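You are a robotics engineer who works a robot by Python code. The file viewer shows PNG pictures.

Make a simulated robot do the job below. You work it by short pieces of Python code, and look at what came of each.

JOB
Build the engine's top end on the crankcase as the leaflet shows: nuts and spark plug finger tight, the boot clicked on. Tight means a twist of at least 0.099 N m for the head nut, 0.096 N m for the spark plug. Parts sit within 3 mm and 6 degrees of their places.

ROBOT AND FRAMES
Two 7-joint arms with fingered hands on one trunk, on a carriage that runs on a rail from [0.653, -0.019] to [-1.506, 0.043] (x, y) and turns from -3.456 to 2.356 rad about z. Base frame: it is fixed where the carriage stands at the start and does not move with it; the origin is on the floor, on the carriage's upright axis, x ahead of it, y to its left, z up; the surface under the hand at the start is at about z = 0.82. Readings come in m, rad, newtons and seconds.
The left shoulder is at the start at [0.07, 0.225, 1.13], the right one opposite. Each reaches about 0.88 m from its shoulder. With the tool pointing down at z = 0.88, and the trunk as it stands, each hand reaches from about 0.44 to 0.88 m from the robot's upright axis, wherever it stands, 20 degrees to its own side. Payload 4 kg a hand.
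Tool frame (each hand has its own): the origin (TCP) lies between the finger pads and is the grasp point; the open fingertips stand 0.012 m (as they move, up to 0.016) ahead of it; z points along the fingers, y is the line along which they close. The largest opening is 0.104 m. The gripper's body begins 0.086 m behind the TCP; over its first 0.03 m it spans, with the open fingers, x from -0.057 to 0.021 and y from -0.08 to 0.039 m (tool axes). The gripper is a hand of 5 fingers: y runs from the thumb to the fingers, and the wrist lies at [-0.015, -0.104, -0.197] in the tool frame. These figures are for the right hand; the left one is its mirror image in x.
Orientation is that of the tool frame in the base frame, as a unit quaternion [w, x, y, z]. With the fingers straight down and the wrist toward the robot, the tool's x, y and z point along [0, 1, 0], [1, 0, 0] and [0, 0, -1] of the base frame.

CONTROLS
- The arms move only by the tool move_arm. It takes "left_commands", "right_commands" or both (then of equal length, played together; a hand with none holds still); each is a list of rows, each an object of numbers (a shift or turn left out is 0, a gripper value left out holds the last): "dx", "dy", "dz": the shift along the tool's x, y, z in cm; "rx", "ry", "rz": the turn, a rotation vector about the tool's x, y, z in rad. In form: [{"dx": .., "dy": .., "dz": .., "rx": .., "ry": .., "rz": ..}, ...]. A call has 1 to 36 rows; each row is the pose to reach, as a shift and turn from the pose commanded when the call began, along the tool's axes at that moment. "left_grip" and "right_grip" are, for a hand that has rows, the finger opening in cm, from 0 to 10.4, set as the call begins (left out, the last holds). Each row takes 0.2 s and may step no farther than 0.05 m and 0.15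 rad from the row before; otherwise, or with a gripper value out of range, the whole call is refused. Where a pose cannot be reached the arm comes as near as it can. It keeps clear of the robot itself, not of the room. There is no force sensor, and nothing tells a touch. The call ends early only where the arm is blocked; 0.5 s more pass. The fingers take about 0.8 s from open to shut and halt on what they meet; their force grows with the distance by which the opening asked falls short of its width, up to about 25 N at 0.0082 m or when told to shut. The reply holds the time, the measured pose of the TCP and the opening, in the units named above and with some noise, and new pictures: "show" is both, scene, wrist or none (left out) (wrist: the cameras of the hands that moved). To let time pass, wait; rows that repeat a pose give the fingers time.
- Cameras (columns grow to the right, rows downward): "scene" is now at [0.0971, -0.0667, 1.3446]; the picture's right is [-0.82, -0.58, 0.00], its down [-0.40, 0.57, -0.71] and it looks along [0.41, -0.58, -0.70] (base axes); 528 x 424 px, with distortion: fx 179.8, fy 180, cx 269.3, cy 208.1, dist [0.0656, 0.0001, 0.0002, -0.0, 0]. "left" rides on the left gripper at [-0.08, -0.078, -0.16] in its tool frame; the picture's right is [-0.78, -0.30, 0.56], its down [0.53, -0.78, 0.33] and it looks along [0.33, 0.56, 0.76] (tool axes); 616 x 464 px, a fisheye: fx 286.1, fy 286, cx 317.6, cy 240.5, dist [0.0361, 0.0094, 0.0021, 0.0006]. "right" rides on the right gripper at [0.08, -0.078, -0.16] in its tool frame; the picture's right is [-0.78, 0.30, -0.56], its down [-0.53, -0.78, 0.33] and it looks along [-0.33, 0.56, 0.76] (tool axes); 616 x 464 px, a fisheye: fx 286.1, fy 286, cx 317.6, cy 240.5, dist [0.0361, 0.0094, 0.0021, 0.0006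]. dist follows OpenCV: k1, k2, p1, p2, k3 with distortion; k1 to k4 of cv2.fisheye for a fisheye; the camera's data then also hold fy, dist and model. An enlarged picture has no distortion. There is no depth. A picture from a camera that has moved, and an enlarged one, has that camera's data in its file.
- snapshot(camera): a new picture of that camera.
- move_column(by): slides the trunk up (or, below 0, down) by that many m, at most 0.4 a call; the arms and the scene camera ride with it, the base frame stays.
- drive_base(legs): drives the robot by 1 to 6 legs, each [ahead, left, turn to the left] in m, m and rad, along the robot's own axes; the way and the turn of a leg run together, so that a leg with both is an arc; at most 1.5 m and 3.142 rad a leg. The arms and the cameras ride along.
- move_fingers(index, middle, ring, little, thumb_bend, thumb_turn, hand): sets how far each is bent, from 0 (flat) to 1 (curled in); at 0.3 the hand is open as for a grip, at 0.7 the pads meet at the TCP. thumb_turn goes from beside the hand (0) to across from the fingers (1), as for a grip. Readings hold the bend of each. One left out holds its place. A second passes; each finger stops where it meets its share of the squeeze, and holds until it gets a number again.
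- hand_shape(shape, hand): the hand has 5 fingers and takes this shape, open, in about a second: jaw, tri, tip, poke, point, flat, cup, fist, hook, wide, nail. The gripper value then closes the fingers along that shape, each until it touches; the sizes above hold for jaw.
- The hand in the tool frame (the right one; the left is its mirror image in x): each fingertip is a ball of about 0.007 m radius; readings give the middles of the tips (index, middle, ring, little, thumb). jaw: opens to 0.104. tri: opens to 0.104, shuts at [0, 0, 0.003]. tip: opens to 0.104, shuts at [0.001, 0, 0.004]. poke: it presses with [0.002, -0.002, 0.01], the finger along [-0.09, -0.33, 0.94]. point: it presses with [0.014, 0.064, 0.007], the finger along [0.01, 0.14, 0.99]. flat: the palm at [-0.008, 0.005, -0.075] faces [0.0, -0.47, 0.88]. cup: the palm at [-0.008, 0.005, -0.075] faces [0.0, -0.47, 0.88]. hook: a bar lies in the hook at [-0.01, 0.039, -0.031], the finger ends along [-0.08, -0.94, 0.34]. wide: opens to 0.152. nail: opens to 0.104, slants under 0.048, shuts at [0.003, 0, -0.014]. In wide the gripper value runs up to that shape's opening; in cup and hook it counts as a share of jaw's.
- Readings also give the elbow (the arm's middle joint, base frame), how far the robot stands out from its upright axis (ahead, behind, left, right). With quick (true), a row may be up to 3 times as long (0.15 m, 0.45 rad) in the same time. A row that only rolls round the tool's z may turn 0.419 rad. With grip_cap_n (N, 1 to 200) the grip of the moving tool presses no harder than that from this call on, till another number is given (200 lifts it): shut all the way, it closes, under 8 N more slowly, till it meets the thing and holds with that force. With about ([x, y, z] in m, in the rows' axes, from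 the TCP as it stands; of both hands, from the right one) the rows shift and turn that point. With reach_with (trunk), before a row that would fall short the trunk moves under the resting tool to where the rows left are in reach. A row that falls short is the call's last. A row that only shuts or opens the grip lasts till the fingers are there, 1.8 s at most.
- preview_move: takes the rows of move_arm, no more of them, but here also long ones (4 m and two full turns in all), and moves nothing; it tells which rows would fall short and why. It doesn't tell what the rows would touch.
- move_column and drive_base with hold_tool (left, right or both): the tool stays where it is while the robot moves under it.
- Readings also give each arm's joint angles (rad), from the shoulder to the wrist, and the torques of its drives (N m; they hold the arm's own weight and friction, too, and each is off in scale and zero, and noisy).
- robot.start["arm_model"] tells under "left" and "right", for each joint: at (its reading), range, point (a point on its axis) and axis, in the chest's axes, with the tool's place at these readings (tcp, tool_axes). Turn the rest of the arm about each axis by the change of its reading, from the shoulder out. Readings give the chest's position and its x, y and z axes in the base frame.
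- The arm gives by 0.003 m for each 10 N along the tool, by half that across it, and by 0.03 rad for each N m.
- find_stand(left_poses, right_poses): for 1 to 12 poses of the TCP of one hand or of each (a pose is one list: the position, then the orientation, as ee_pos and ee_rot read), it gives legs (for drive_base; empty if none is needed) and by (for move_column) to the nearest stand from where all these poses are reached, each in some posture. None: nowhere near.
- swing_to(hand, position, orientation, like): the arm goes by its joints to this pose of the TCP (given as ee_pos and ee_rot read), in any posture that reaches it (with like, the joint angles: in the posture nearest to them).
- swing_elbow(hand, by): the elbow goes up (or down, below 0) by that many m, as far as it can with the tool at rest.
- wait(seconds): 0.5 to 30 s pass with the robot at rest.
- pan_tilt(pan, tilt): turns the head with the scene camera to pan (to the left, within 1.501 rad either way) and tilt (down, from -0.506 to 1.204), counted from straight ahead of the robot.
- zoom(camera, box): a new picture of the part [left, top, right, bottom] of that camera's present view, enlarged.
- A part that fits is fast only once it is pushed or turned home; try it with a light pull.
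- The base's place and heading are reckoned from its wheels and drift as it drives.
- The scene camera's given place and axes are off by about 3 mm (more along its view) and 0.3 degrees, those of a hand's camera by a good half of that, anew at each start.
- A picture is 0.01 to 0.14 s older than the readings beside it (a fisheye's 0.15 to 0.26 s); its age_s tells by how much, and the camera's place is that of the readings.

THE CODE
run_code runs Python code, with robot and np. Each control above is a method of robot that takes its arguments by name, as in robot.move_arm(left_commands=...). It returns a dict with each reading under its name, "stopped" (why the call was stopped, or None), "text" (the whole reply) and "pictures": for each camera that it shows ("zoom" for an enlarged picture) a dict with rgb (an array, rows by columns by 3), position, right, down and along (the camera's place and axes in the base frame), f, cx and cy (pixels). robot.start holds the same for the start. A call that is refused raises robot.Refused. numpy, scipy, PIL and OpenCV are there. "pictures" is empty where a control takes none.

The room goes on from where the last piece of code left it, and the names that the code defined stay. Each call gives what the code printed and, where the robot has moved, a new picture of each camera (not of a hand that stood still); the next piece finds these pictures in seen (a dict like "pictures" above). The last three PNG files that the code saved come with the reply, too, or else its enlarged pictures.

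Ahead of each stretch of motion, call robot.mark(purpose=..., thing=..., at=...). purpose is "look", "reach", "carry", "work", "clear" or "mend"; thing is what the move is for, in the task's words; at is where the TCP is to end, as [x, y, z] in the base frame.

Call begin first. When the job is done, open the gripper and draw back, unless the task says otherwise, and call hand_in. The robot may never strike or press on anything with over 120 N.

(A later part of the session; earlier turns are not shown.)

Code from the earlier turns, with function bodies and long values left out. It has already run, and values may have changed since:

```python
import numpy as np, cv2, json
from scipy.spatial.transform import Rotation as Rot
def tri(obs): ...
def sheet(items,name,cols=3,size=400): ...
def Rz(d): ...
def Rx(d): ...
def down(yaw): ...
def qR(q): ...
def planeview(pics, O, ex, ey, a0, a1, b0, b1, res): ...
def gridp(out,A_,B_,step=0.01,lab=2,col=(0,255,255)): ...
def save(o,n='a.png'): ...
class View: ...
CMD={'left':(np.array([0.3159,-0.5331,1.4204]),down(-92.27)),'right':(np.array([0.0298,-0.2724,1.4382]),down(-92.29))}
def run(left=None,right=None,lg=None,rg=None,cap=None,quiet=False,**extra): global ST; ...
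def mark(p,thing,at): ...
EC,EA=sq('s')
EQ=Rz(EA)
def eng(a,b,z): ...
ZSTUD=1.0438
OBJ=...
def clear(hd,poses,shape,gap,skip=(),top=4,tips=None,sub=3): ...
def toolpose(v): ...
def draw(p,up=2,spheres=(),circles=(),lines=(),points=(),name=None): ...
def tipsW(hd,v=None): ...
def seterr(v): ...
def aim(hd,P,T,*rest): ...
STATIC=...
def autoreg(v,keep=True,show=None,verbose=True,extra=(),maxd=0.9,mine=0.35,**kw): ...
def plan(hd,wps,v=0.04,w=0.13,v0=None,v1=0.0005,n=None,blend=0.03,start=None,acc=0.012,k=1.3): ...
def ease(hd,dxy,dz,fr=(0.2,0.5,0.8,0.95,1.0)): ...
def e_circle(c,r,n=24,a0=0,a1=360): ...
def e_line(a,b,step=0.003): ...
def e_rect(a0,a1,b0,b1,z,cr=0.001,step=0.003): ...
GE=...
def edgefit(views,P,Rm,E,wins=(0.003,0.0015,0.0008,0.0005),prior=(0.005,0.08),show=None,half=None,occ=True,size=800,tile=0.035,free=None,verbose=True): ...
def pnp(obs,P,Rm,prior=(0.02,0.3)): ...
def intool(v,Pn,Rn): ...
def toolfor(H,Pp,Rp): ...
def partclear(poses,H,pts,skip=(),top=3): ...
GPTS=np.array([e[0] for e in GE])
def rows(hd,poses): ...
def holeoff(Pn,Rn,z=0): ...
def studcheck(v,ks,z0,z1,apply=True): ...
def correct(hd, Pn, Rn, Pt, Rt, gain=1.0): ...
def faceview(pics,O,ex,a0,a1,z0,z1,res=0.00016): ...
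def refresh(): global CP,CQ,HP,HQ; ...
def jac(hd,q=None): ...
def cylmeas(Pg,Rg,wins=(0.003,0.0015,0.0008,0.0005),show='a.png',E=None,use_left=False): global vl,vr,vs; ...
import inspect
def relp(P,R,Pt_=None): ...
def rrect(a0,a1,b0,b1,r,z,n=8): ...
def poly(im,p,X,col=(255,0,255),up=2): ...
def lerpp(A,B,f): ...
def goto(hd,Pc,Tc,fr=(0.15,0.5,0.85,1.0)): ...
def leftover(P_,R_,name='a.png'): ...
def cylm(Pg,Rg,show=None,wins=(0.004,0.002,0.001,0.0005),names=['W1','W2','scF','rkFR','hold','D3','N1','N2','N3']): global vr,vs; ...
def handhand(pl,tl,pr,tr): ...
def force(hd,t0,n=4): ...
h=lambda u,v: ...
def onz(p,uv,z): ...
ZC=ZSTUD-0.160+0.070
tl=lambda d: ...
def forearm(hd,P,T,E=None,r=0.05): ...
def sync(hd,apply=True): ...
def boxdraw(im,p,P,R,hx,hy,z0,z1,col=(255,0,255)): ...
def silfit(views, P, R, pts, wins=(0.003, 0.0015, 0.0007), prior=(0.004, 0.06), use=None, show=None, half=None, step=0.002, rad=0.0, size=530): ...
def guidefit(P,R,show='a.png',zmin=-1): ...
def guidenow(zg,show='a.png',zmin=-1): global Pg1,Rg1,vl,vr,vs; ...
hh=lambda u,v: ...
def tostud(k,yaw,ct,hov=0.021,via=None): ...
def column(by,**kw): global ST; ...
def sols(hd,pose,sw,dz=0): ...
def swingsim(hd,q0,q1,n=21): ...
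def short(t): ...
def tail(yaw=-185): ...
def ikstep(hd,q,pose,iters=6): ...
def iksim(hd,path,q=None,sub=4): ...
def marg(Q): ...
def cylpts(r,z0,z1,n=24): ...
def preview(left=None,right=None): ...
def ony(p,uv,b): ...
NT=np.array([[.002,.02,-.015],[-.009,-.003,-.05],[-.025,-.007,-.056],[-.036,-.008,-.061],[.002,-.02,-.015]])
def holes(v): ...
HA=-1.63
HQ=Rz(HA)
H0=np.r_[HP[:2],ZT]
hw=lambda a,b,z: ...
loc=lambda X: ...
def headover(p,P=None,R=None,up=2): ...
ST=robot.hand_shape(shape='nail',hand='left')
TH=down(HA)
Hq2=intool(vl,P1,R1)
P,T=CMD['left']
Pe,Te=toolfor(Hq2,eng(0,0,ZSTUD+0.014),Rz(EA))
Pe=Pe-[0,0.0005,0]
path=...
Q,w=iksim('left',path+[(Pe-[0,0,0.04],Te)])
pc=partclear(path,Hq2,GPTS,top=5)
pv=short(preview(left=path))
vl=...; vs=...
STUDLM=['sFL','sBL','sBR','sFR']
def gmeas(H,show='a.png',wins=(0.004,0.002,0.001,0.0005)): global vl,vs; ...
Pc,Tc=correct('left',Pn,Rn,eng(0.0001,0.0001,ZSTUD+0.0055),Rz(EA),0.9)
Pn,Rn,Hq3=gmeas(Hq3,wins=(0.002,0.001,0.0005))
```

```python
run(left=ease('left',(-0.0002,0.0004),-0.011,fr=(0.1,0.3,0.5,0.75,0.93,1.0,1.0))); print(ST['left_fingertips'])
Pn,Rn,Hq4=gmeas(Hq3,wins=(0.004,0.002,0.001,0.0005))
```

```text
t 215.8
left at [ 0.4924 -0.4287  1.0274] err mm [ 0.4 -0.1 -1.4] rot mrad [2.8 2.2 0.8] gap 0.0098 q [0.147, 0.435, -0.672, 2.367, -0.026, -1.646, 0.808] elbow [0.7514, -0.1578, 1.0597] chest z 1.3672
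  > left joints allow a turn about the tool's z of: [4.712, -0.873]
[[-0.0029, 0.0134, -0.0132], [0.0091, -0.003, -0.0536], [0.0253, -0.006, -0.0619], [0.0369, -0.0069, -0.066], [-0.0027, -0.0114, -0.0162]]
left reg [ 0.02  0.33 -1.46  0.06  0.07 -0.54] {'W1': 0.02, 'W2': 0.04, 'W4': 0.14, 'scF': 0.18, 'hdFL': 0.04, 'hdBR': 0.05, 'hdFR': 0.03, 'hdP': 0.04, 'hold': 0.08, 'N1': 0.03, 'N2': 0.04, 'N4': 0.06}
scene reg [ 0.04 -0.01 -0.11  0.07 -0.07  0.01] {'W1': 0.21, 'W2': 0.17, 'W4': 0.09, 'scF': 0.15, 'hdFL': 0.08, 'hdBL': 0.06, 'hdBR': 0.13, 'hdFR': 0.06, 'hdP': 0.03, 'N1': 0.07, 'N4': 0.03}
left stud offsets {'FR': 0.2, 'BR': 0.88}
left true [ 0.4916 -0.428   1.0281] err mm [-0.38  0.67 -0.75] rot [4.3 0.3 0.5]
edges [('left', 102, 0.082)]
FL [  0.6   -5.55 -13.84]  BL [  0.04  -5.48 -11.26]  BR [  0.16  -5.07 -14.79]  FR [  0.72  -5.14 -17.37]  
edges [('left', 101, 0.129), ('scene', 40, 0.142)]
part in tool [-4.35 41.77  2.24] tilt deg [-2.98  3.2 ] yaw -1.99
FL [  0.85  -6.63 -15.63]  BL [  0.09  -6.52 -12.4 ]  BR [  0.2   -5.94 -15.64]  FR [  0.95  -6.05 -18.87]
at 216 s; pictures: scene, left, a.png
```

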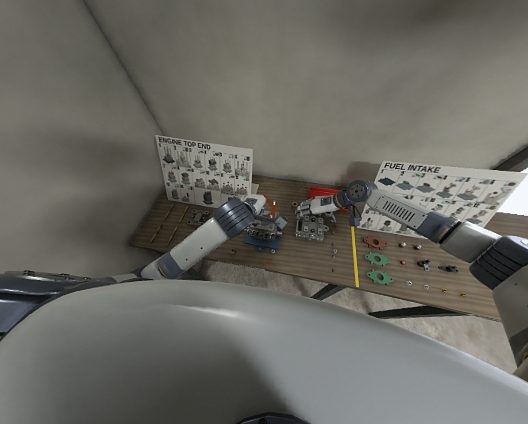

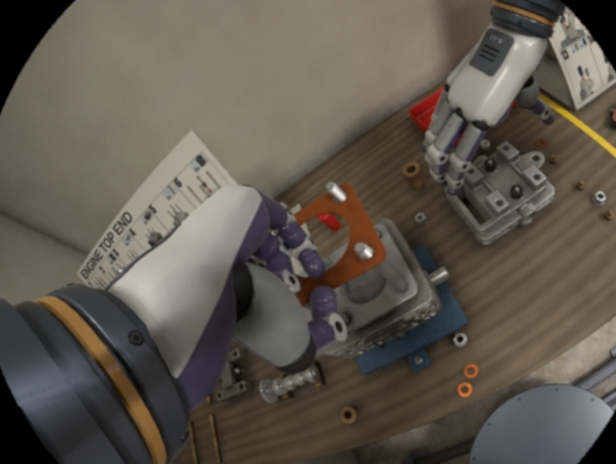

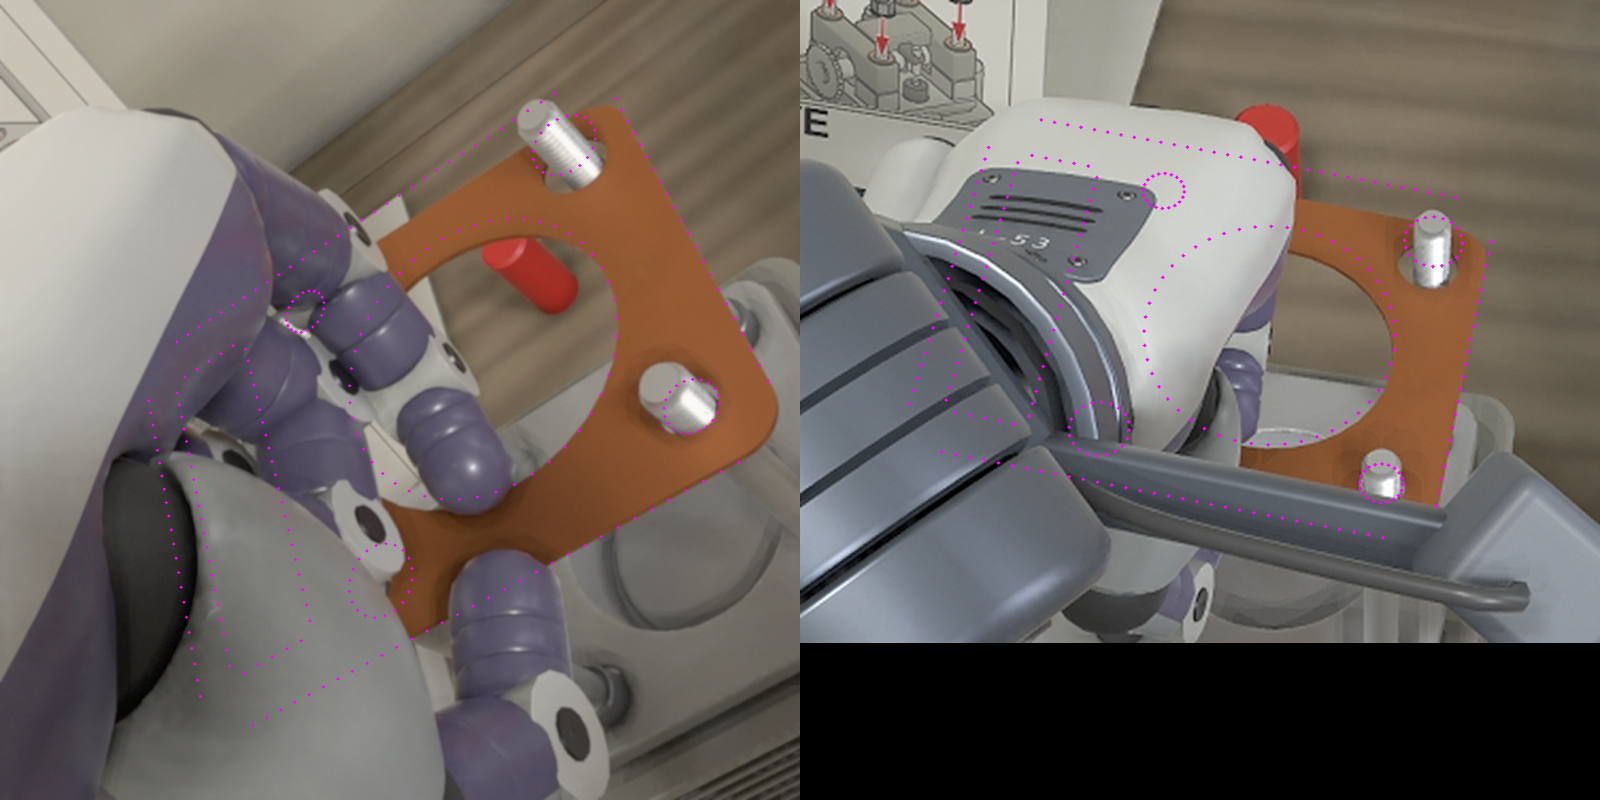

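```python
best=None
R_g=EQ@Rx(7); P_g=eng(0,0,ZSTUD-0.011)
Pn,Rn=edgefit([vl,vs],P_g,R_g,GE,wins=(0.003,0.002,0.001,0.0005),prior=(0.002,0.08),show='a.png'); Hq4=intool(vl,Pn,Rn); holeoff(Pn,Rn)
print(np.round((tipsW('left',vl)[[0,4]]-Pn)@Rn*1000,1))
```

```text
edges [('left', 113, 0.075), ('scene', 48, 0.207)]
part in tool [-5.24 35.99 -3.06] tilt deg [-4.52 -5.26] yaw -1.25
FL [-0.3  -0.19 -5.55]  BL [  0.33   0.06 -11.15]  BR [  0.5   -0.14 -15.78]  FR [ -0.13  -0.39 -10.18]  
[[ 3.8 23.8  6.1]
 [ 4.7 48.7  5.2]]
at 216 s; pictures: a.png
```

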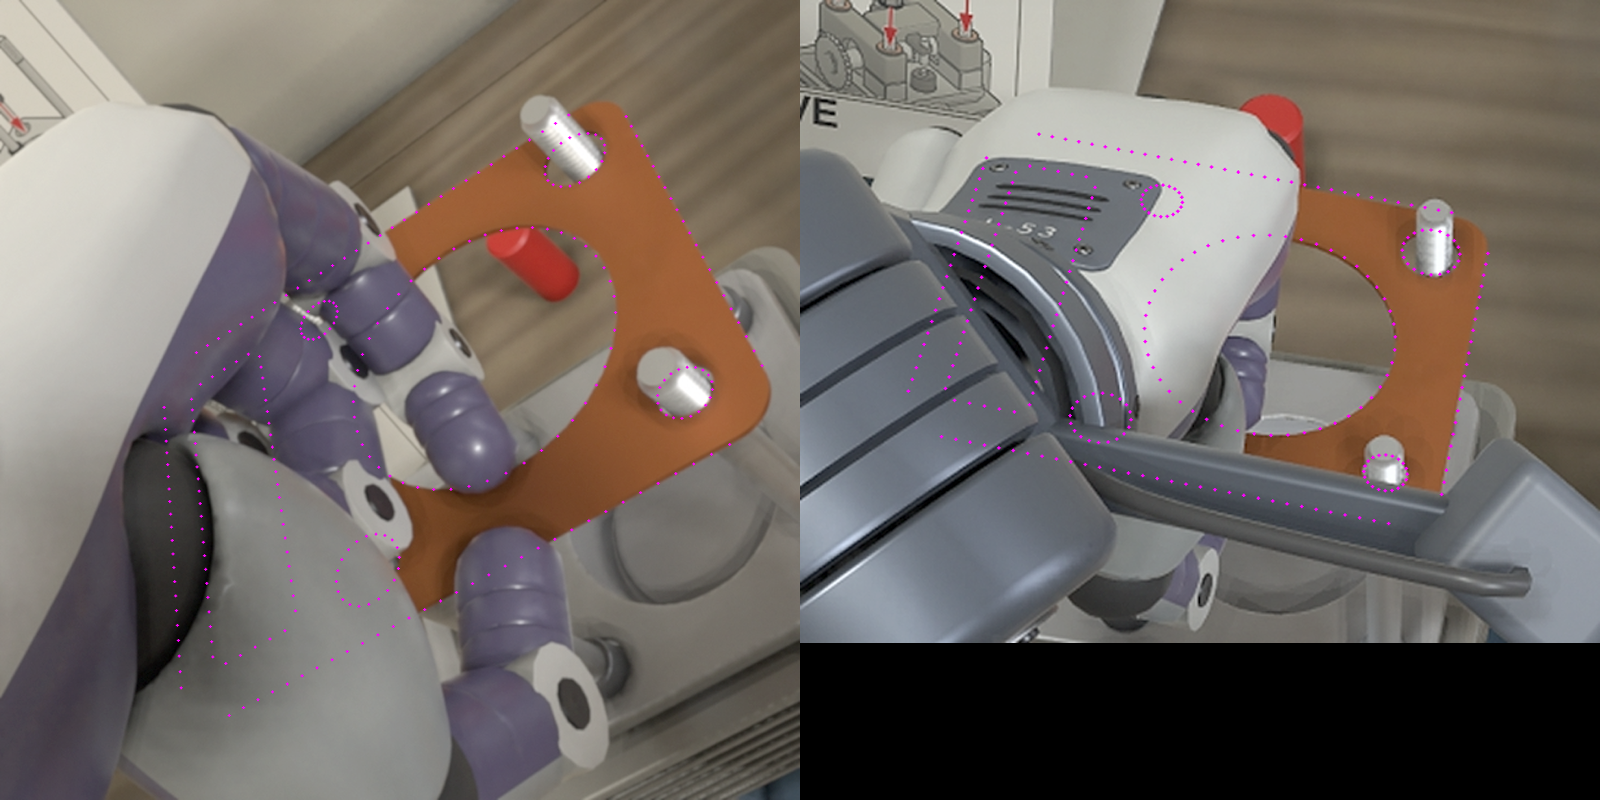

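```python
Pc,Tc=correct('left',Pn,Rn,eng(0.0,0.0,ZSTUD-0.021),Rz(EA),0.85); print((Pc-CMD['left'][0])*1000)
path=goto('left',Pc,Tc,(0.1,0.3,0.55,0.8,0.95,1.0)); tp=np.array(ST['left_fingertips'])*[-1,1,1]; tp2=NT.copy(); tp2[0,1]=0.022; tp2[4,1]=-0.022
print(clear('left',path,'nail',0.01,tips=tp),clear('left',path[-1:],'nail',0.03,tips=tp2),short(preview(left=path)))
if run(left=path):
    vl=View('left'); a=draw(vl.look(eng(0,0,ZSTUD-0.02),0.06),1)
    mark('clear','head gasket',CMD['left'][0]+[0,0,0.06])
    run(left=[CMD['left']],lg=3.0,cap=200)
    vl=View('left'); vs=View('scene'); vr=View('right')
    sheet([a]+[draw(v.look(eng(0.01,0,ZC),0.065),2) for v in (vl,vs,vr)],'a.png',2,700)
```

```text
[ -0.3277  -0.3673 -13.4846]
[(8.2, 'studFL', 'f2'), (23.5, 'studFR', 'f0'), (27.1, 'studBL', 'f1'), (33.1, 'studBR', 'f0')] [(7.9, 'studFL', 'f2'), (25.9, 'studBL', 'f1'), (27.3, 'studFR', 'f0'), (32.2, 'studBR', 'f0')] every row is in reach
t 217.5
left at [ 0.4913 -0.43    1.015 ] err mm [-0.4 -1.  -0.3] rot mrad [ 3.7 -0.  -1.8] gap 0.0095 q [0.051, 0.49, -0.66, 2.367, -0.077, -1.449, 0.86] elbow [0.7688, -0.1255, 1.062] chest z 1.3672
  > left joints allow a turn about the tool's z of: [5.411, -1.047]
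t 218.8
left at [ 0.4913 -0.4298  1.0151] err mm [-0.4 -0.8 -0.2] rot mrad [ 1.6  2.1 -1.9] gap 0.0298 q [0.051, 0.49, -0.66, 2.367, -0.079, -1.449, 0.86] elbow [0.7688, -0.1255, 1.062] chest z 1.3673
  > left joints allow a turn about the tool's z of: [5.411, -1.047]
at 219 s; pictures: scene, left, a.png
```

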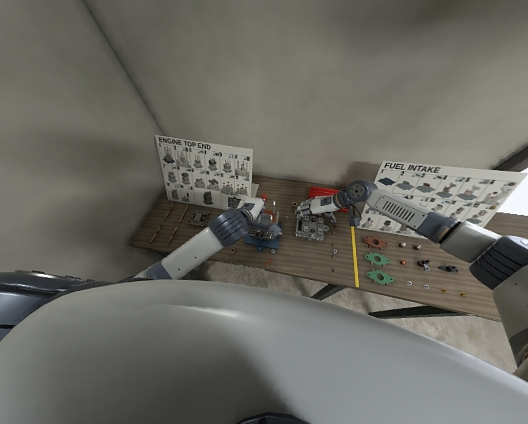

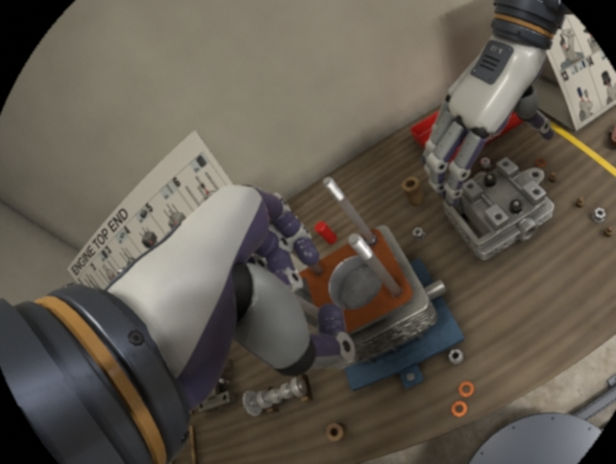

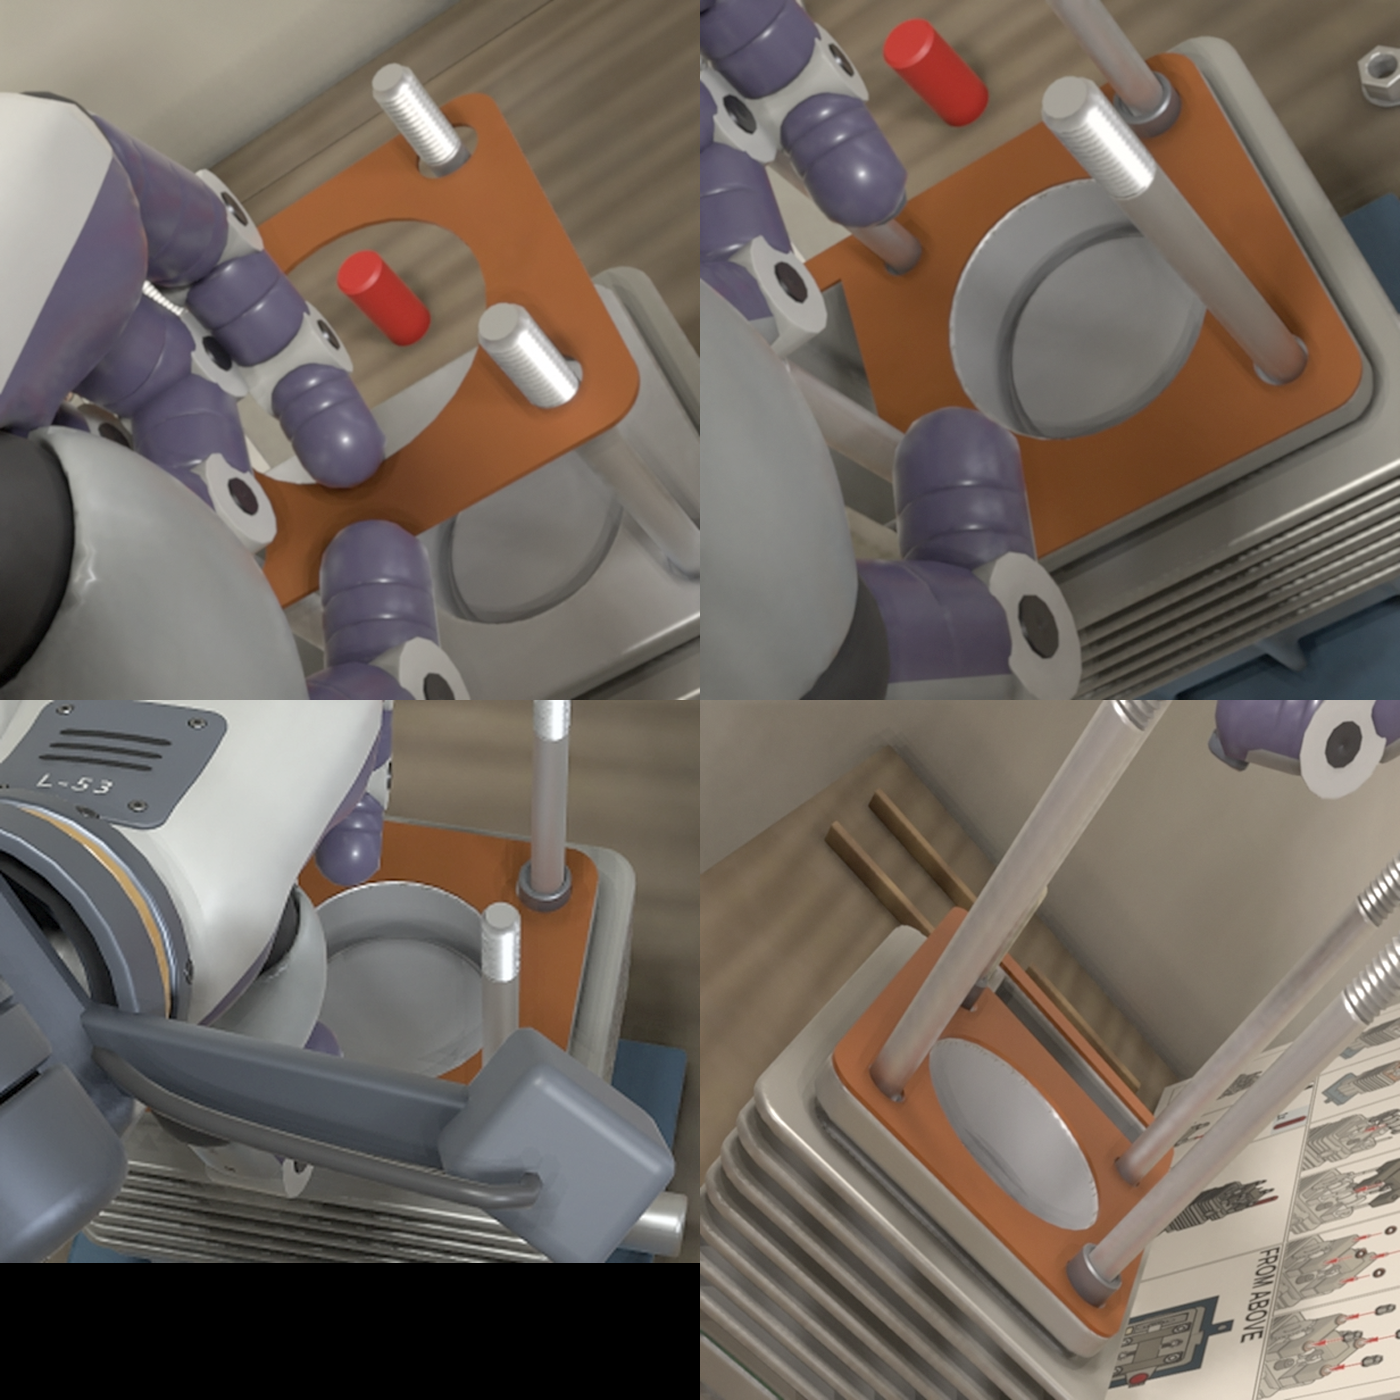

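```python
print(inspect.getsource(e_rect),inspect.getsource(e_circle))
autoreg(vr,keep=False,win=0.004); autoreg(vs,keep=False); seterr(vr)
p=vr.look(hw(0.005,0,0.04),0.085); 
out,A_,B_=planeview([p],hw(0,0,0.038),HQ[:,0],-HQ[:,1],-0.075,0.078,-0.06,0.06,0.0001)
out=np.ascontiguousarray(out); gridp(out,A_,B_); save(out,'a.png')
out,A_,B_=planeview([p],hw(0,0,0.0522),HQ[:,0],-HQ[:,1],-0.05,0.05,-0.05,0.05,0.0001)
out=np.ascontiguousarray(out); gridp(out,A_,B_); save(out,'b.png')
```

```text
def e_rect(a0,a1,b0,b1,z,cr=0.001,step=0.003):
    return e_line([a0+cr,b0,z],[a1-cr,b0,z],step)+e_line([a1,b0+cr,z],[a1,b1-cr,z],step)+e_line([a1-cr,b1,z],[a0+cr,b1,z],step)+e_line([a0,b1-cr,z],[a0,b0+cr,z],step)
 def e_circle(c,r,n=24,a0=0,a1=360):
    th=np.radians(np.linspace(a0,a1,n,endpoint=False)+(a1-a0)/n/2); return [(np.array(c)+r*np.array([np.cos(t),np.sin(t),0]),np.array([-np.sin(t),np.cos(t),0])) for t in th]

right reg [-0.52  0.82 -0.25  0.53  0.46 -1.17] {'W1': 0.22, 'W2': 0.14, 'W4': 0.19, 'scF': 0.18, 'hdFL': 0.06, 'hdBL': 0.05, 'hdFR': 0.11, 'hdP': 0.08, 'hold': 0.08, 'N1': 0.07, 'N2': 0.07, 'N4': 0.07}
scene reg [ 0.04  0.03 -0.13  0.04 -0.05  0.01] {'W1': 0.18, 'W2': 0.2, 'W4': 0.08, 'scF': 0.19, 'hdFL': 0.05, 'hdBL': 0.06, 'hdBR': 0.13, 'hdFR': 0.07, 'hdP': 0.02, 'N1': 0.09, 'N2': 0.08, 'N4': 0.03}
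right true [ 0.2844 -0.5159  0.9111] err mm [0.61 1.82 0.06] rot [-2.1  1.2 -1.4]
at 219 s; pictures: a.png, b.png
```

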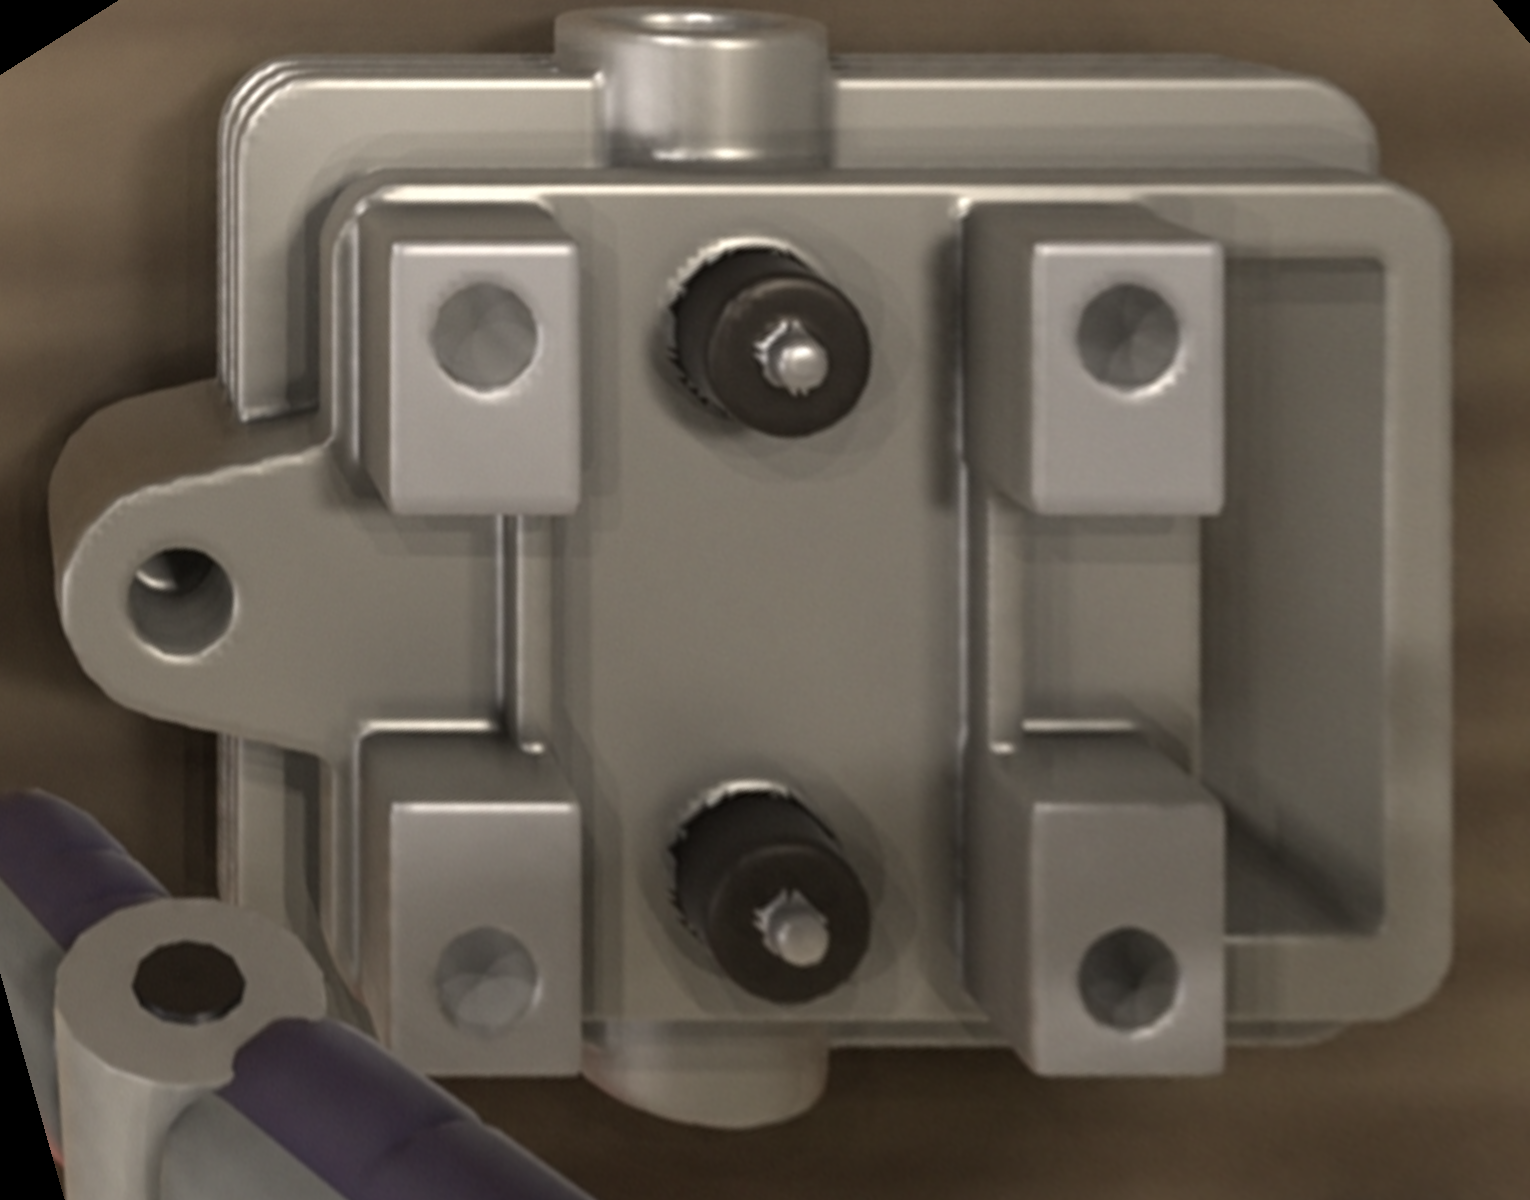

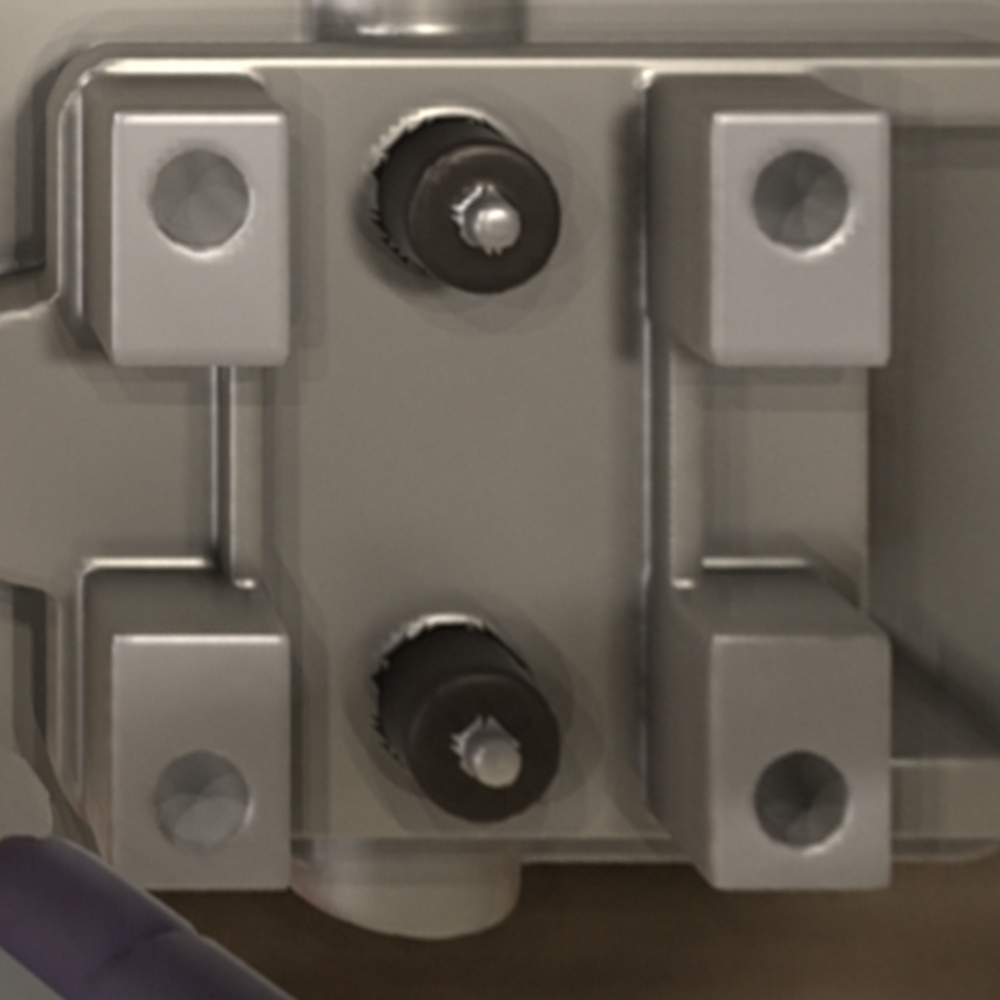

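```python
HE=[]
for sa in (1,-1):
    for sb in (1,-1):
        HE+=e_circle([sa*.03,sb*.03,.0522],.0048,16)
        a0,a1=sorted((sa*.0212,sa*.0389)); b0,b1=sorted((sb*.0134,sb*.0389)); HE+=e_rect(a0,a1,b0,b1,.0519,0.0015)
HE+=e_circle([-.057,0,.038],.0052,16)+e_line([.0635,-.032,.038],[.0635,.032,.038])+e_line([.070,-.034,.0373],[.070,.034,.0373])+e_circle([-.057,0,.0375],.0119,12,110,250)
PH0,RH0=edgefit([vr,vs],H0,HQ,HE,wins=(0.0015,0.0008,0.0005),prior=(0.002,0.02),show='a.png'); print((PH0-H0)*1000,np.degrees(Rot.from_matrix(RH0@HQ.T).as_rotvec()))
for k in ('head','headtop','headport'): print(k,OBJ[k])
P,T=CMD['left']; LW=np.array([0.675,-0.44,1.03]); TLW=down(-140)
pl=plan('left',[(P+[0.002,0.004,0.055],T,0.03),(np.array([0.60,-0.43,1.075]),down(-112),0.05),(LW,TLW)],v=0.04,v0=0.004)
tp2[:,0]=tp2[:,0]; print(len(pl),clear('left',pl,'nail',0.03,tips=tp2)); Q,w=iksim('left',pl); print(np.round(Q[-1],2),marg(Q))
PHg=hw(0.0005,0,0.017)
pr=[CMD['right']]*2+plan('right',[aim('right',PHg+[0,0,0.03],TH,0.01),aim('right',PHg,TH)],n=len(pl)-2,v0=0.002)
print(clear('right',pr,'wide',0.152,top=6),short(preview(left=pl,right=pr)))
```

```text
edges [('right', 213, 0.125), ('scene', 213, 0.092)]
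[ 0.1139 -0.0177  0.246 ] [ 0.0555 -0.1542  0.0901]
head ('box', array([ 0.2923, -0.5191,  0.833 ]), array([[ 0.9996,  0.0297,  0.    ],
       [-0.0297,  0.9996, -0.    ],
       [-0.    ,  0.    ,  1.    ]]), array([0.0605, 0.051 , 0.014 ]))
headtop ('box', array([ 0.2833, -0.5189,  0.845 ]), array([[ 0.9996,  0.0297,  0.    ],
       [-0.0297,  0.9996, -0.    ],
       [-0.    ,  0.    ,  1.    ]]), array([0.0695, 0.042 , 0.026 ]))
headport ('box', array([ 0.2828, -0.5188,  0.8345]), array([[ 0.9996,  0.0297,  0.    ],
       [-0.0297,  0.9996, -0.    ],
       [-0.    ,  0.    ,  1.    ]]), array([0.014 , 0.057 , 0.0155]))
12 [(17.0, 'studFL', 'f2'), (27.3, 'studFR', 'f0'), (30.8, 'studBL', 'f1'), (37.7, 'studBR', 'f0')]
[-0.08  1.14 -0.13  2.13  1.29 -1.   -0.33] [1.07 0.88 1.91 0.03 1.57 0.39 2.15]
[(-8.6, 'headtop', 'thumb'), (5.6, 'head', 'f0'), (10.2, 'peg3', 'thumb'), (22.8, 'table', 'f1'), (30.7, 'N2', 'f2'), (37.1, 'guidehold', 'f3')] every row is in reach
at 219 s; pictures: scene, a.png
```

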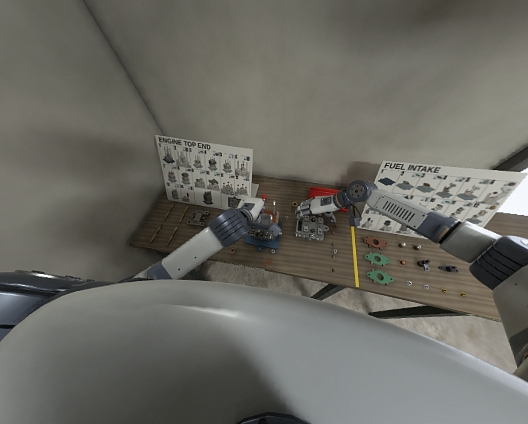

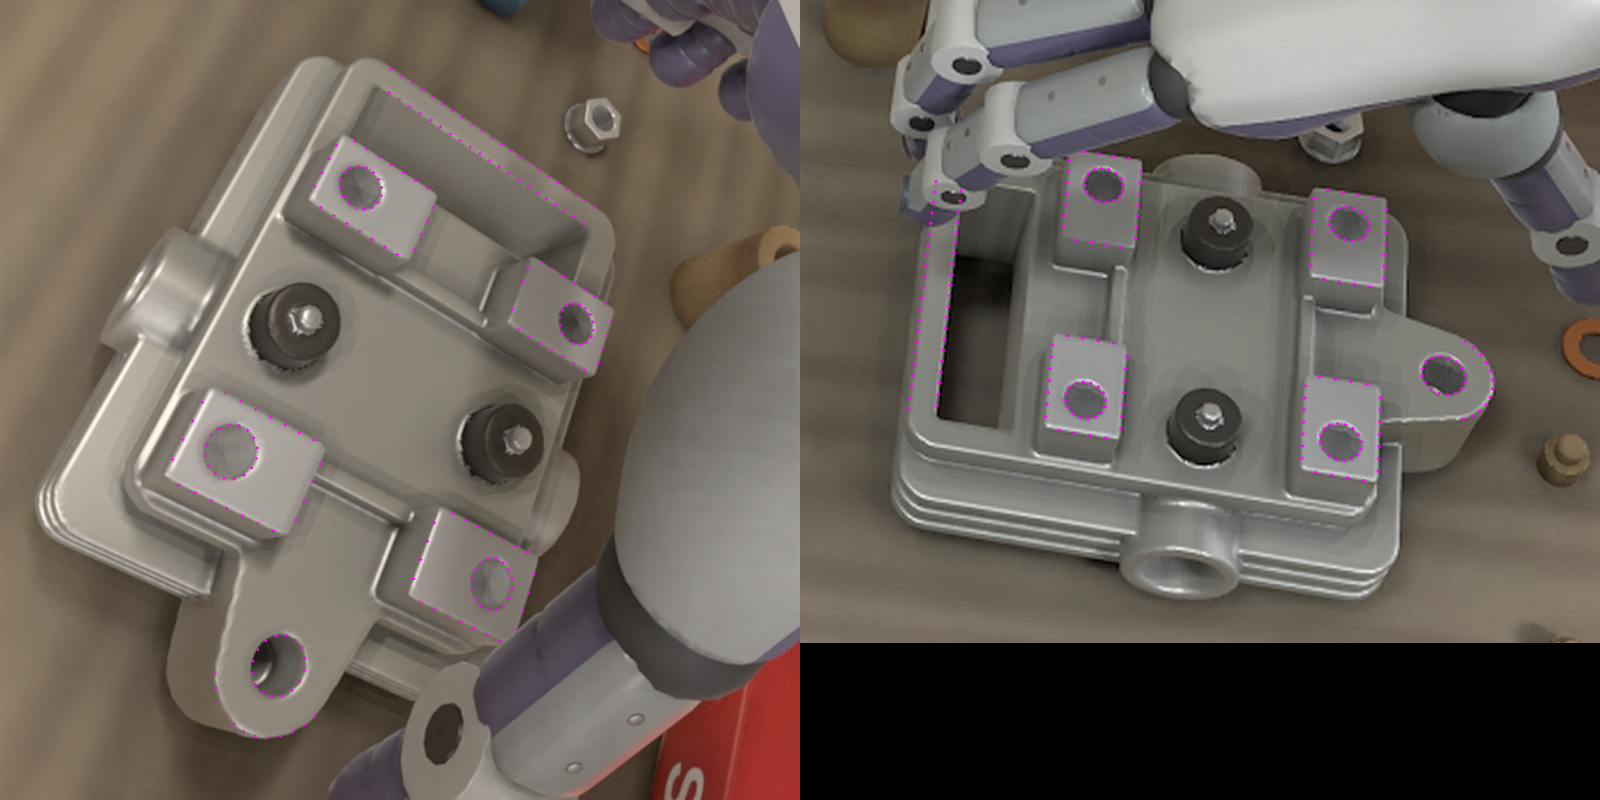

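```python
P,T=toolpose(vr); tw=tipsW('right',vr)
a1=vr.look(tw[4]+[0.008,0,0.012],0.03); a2=vs.look(tw[4]+[0.008,0,0.012],0.03); a3=vr.look(tw[0]+[-0.005,0,0.015],0.035); a4=vs.look(tw[0]+[-0.005,0,0.015],0.035)
sheet([draw(a,1,spheres=[(tw[k],0.007)]) for a,k in ((a1,4),(a2,4),(a3,0),(a4,0))],'a.png',2,616); print(a1['rgb'].shape,a2['rgb'].shape,ST['right_fingertips'])
```

```text
(616, 616, 3) (425, 528, 3) [[0.0055, 0.0741, -0.0074], [-0.0109, 0.0737, -0.0061], [-0.0283, 0.0758, -0.0097], [-0.0427, 0.0707, -0.0303], [-0.001, -0.0749, -0.0083]]
at 219 s; pictures: a.png
```

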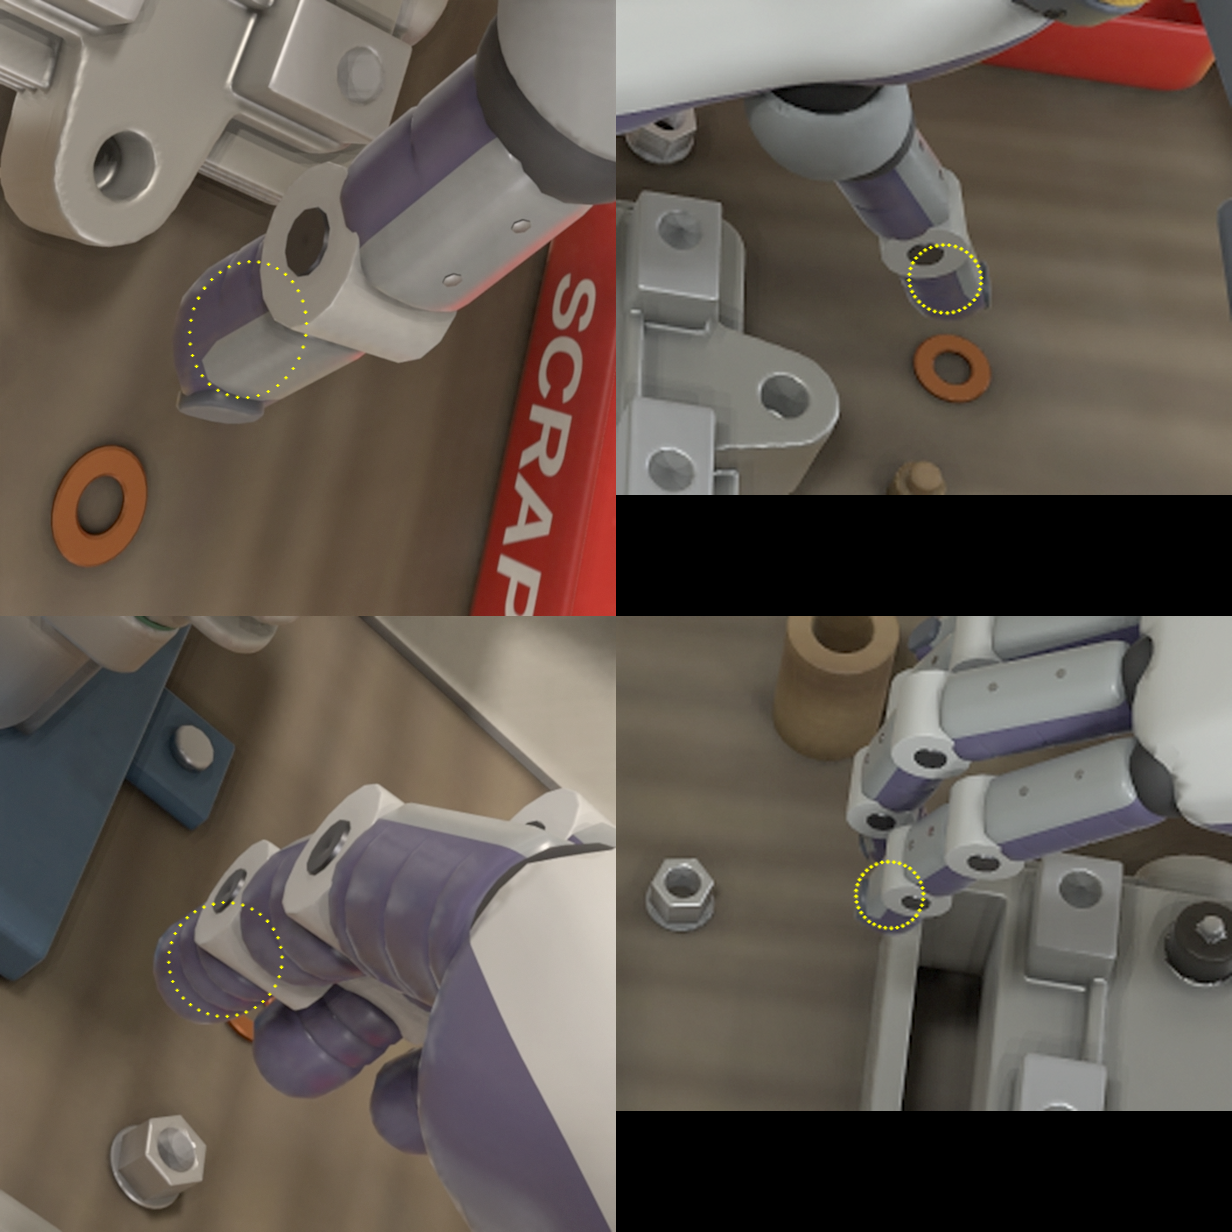

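```python
s2=616/528
f2=lambda u,v:((u-616+.5)/s2-.5,(v+.5)/s2-.5)
for nm,A,ua,B,ub in (('thumb IP',a1,(308,242),a2,f2(927,254)),('index DIP',a3,(229,890-616),a4,f2(916,902-616)),('index PIP',a3,(328,846-616),a4,f2(984,863-616))):
    X,e=tri([(A,ua),(B,ub)]); print(nm,np.round(T.T@(X-P)*1000,1),e)
```

```text
thumb IP [  5.4 -65.9 -27.4] [0.03, 0.03]
index DIP [ 14.6  69.3 -21.3] [0.16, 0.16]
index PIP [ 16.8  58.5 -44.4] [0.09, 0.09]
at 219 s; pictures: none, as the robot has not moved
```

```python
TH=down(HA+4.5)@Rx(-1.5); print(TH)
# thumb centre at contact, in the head's frame and in the tool frame
th_head=np.array([-0.0775,-0.0012,0.0285]); th_tool=np.array([-0.0005,-0.0785,-0.0115])
PHg=hw(*th_head)-TH@th_tool
tipsO=np.array([[.0055,.0815,-.0146],[-.011,.083,-.0131],[-.028,.0827,-.017],[-.044,.078,-.038],[0,-.083,-.0155]])
print(loc(PHg)); print([loc(PHg+TH@t).tolist() for t in tipsO])
pr=[CMD['right']]*2+plan('right',[aim('right',PHg+[0,0,0.03],TH,0.01),aim('right',PHg,TH)],n=len(pl)-2,v0=0.002)
print(short(preview(left=pl,right=pr)))
```

```text
[[-0.0501  0.9984  0.0261]
 [ 0.9987  0.0501  0.0013]
 [ 0.      0.0262 -0.9997]]
[ 1.   5.5 19.1]
[[81.4, 17.3, 35.8], [84.2, 1.0, 34.3], [85.2, -16.0, 38.2], [81.2, -32.3, 59.1], [-82.1, -1.1, 32.4]]
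every row is in reach
at 219 s; pictures: scene
```

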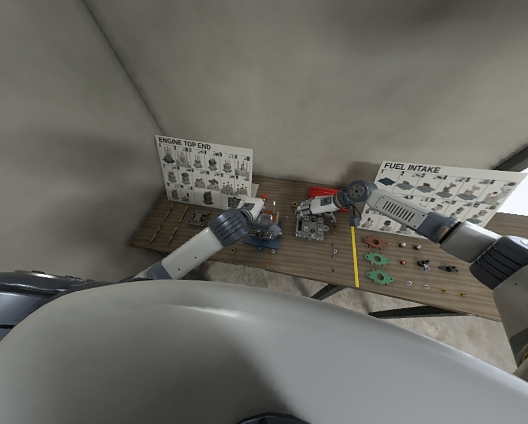

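```python
import inspect
mark('reach','cylinder head',PHg)
run(left=pl,right=pr,rg=15.2)
print(ST['right_fingertips'], ST['right_joint torques'])
```

```text
t 221.5
left at [ 0.6758 -0.4419  1.0299] err mm [ 0.8 -1.9 -0.1] rot mrad [-0.1  4.5 -1. ] gap 0.0297 q [-0.07, 1.161, -0.159, 2.121, 1.304, -0.977, -0.328] elbow [0.9331, -0.114, 1.2307] chest z 1.3681
right at [ 0.2839 -0.515   0.8421] err mm [ 0.1 -0.9  4. ] rot mrad [-1.4  3.4 -0.6] gap 0.1519 q [0.853, 0.531, -1.395, 1.189, 1.773, -0.878, -1.34] elbow [0.0094, -0.2997, 1.1723] chest z 1.3681
  > left joints allow a turn about the tool's z of: [3.142, -2.269]
  > right joints allow a turn about the tool's z of: [0.524, -1.92]
[[0.006, 0.0841, -0.0154], [-0.0115, 0.0829, -0.0138], [-0.027, 0.084, -0.0162], [-0.0452, 0.0779, -0.0388], [0.0011, -0.0843, -0.0148]] [16.11, 1.26, 3.18, 2.84, 0.5, 0.23, -0.01]
at 222 s; pictures: scene, right, left
```

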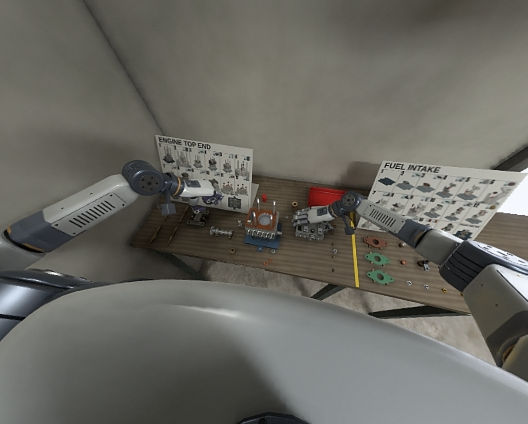

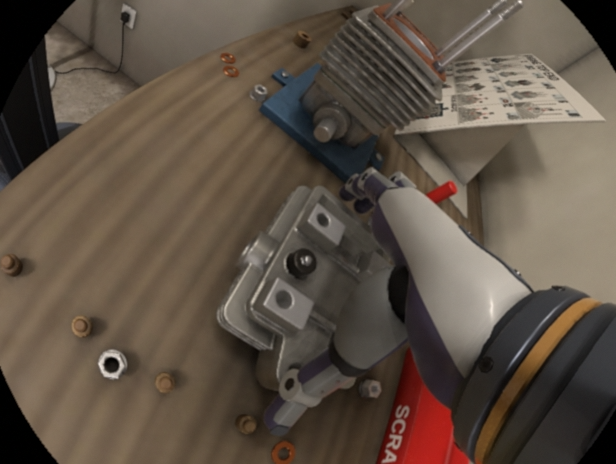

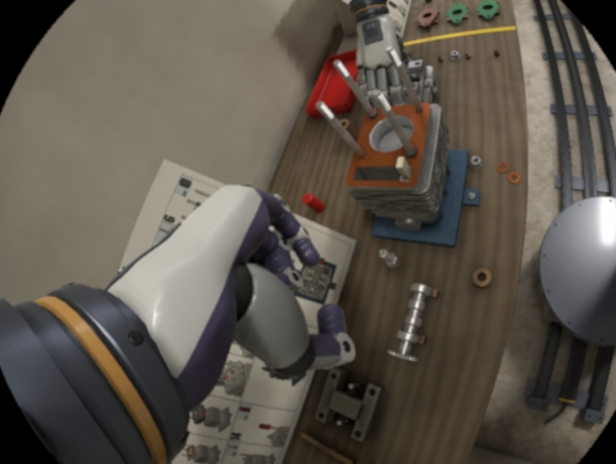

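```python
vs=View('scene'); vl=View('left'); vr=View('right')
print(ST['right_bend'])
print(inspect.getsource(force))
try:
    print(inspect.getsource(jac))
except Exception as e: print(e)
ims=[draw(vs.look(hw(0,0,0.04),0.10),1),draw(vl.look(hw(0.05,0,0.04),0.08),1),draw(vr.look(hw(0.07,0,0.03),0.05),1),draw(vr.look(hw(-0.07,0,0.03),0.05),1)]
sheet(ims,'a.png',2,750)
ims=[draw(vl.look(eng(0.02,0,ZC),0.07),1),draw(vs.look(eng(0.01,0,ZC),0.08),1),draw(vr.look(eng(0,0,ZC),0.08),1)]
sheet(ims,'b.png',3,650)
print(loc(tipsW('right')) if True else '')
```

```text
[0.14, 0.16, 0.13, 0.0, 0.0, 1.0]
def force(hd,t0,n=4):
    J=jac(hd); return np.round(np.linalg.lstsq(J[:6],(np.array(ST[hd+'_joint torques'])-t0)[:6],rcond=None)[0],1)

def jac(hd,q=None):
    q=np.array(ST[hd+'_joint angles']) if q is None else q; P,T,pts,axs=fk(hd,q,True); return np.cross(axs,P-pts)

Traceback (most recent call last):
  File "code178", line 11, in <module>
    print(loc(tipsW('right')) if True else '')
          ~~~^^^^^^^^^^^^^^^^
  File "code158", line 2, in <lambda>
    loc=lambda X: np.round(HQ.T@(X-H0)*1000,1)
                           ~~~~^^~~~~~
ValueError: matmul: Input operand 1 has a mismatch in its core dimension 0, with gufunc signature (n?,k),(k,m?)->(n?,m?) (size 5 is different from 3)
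at 222 s; pictures: a.png, b.png
```

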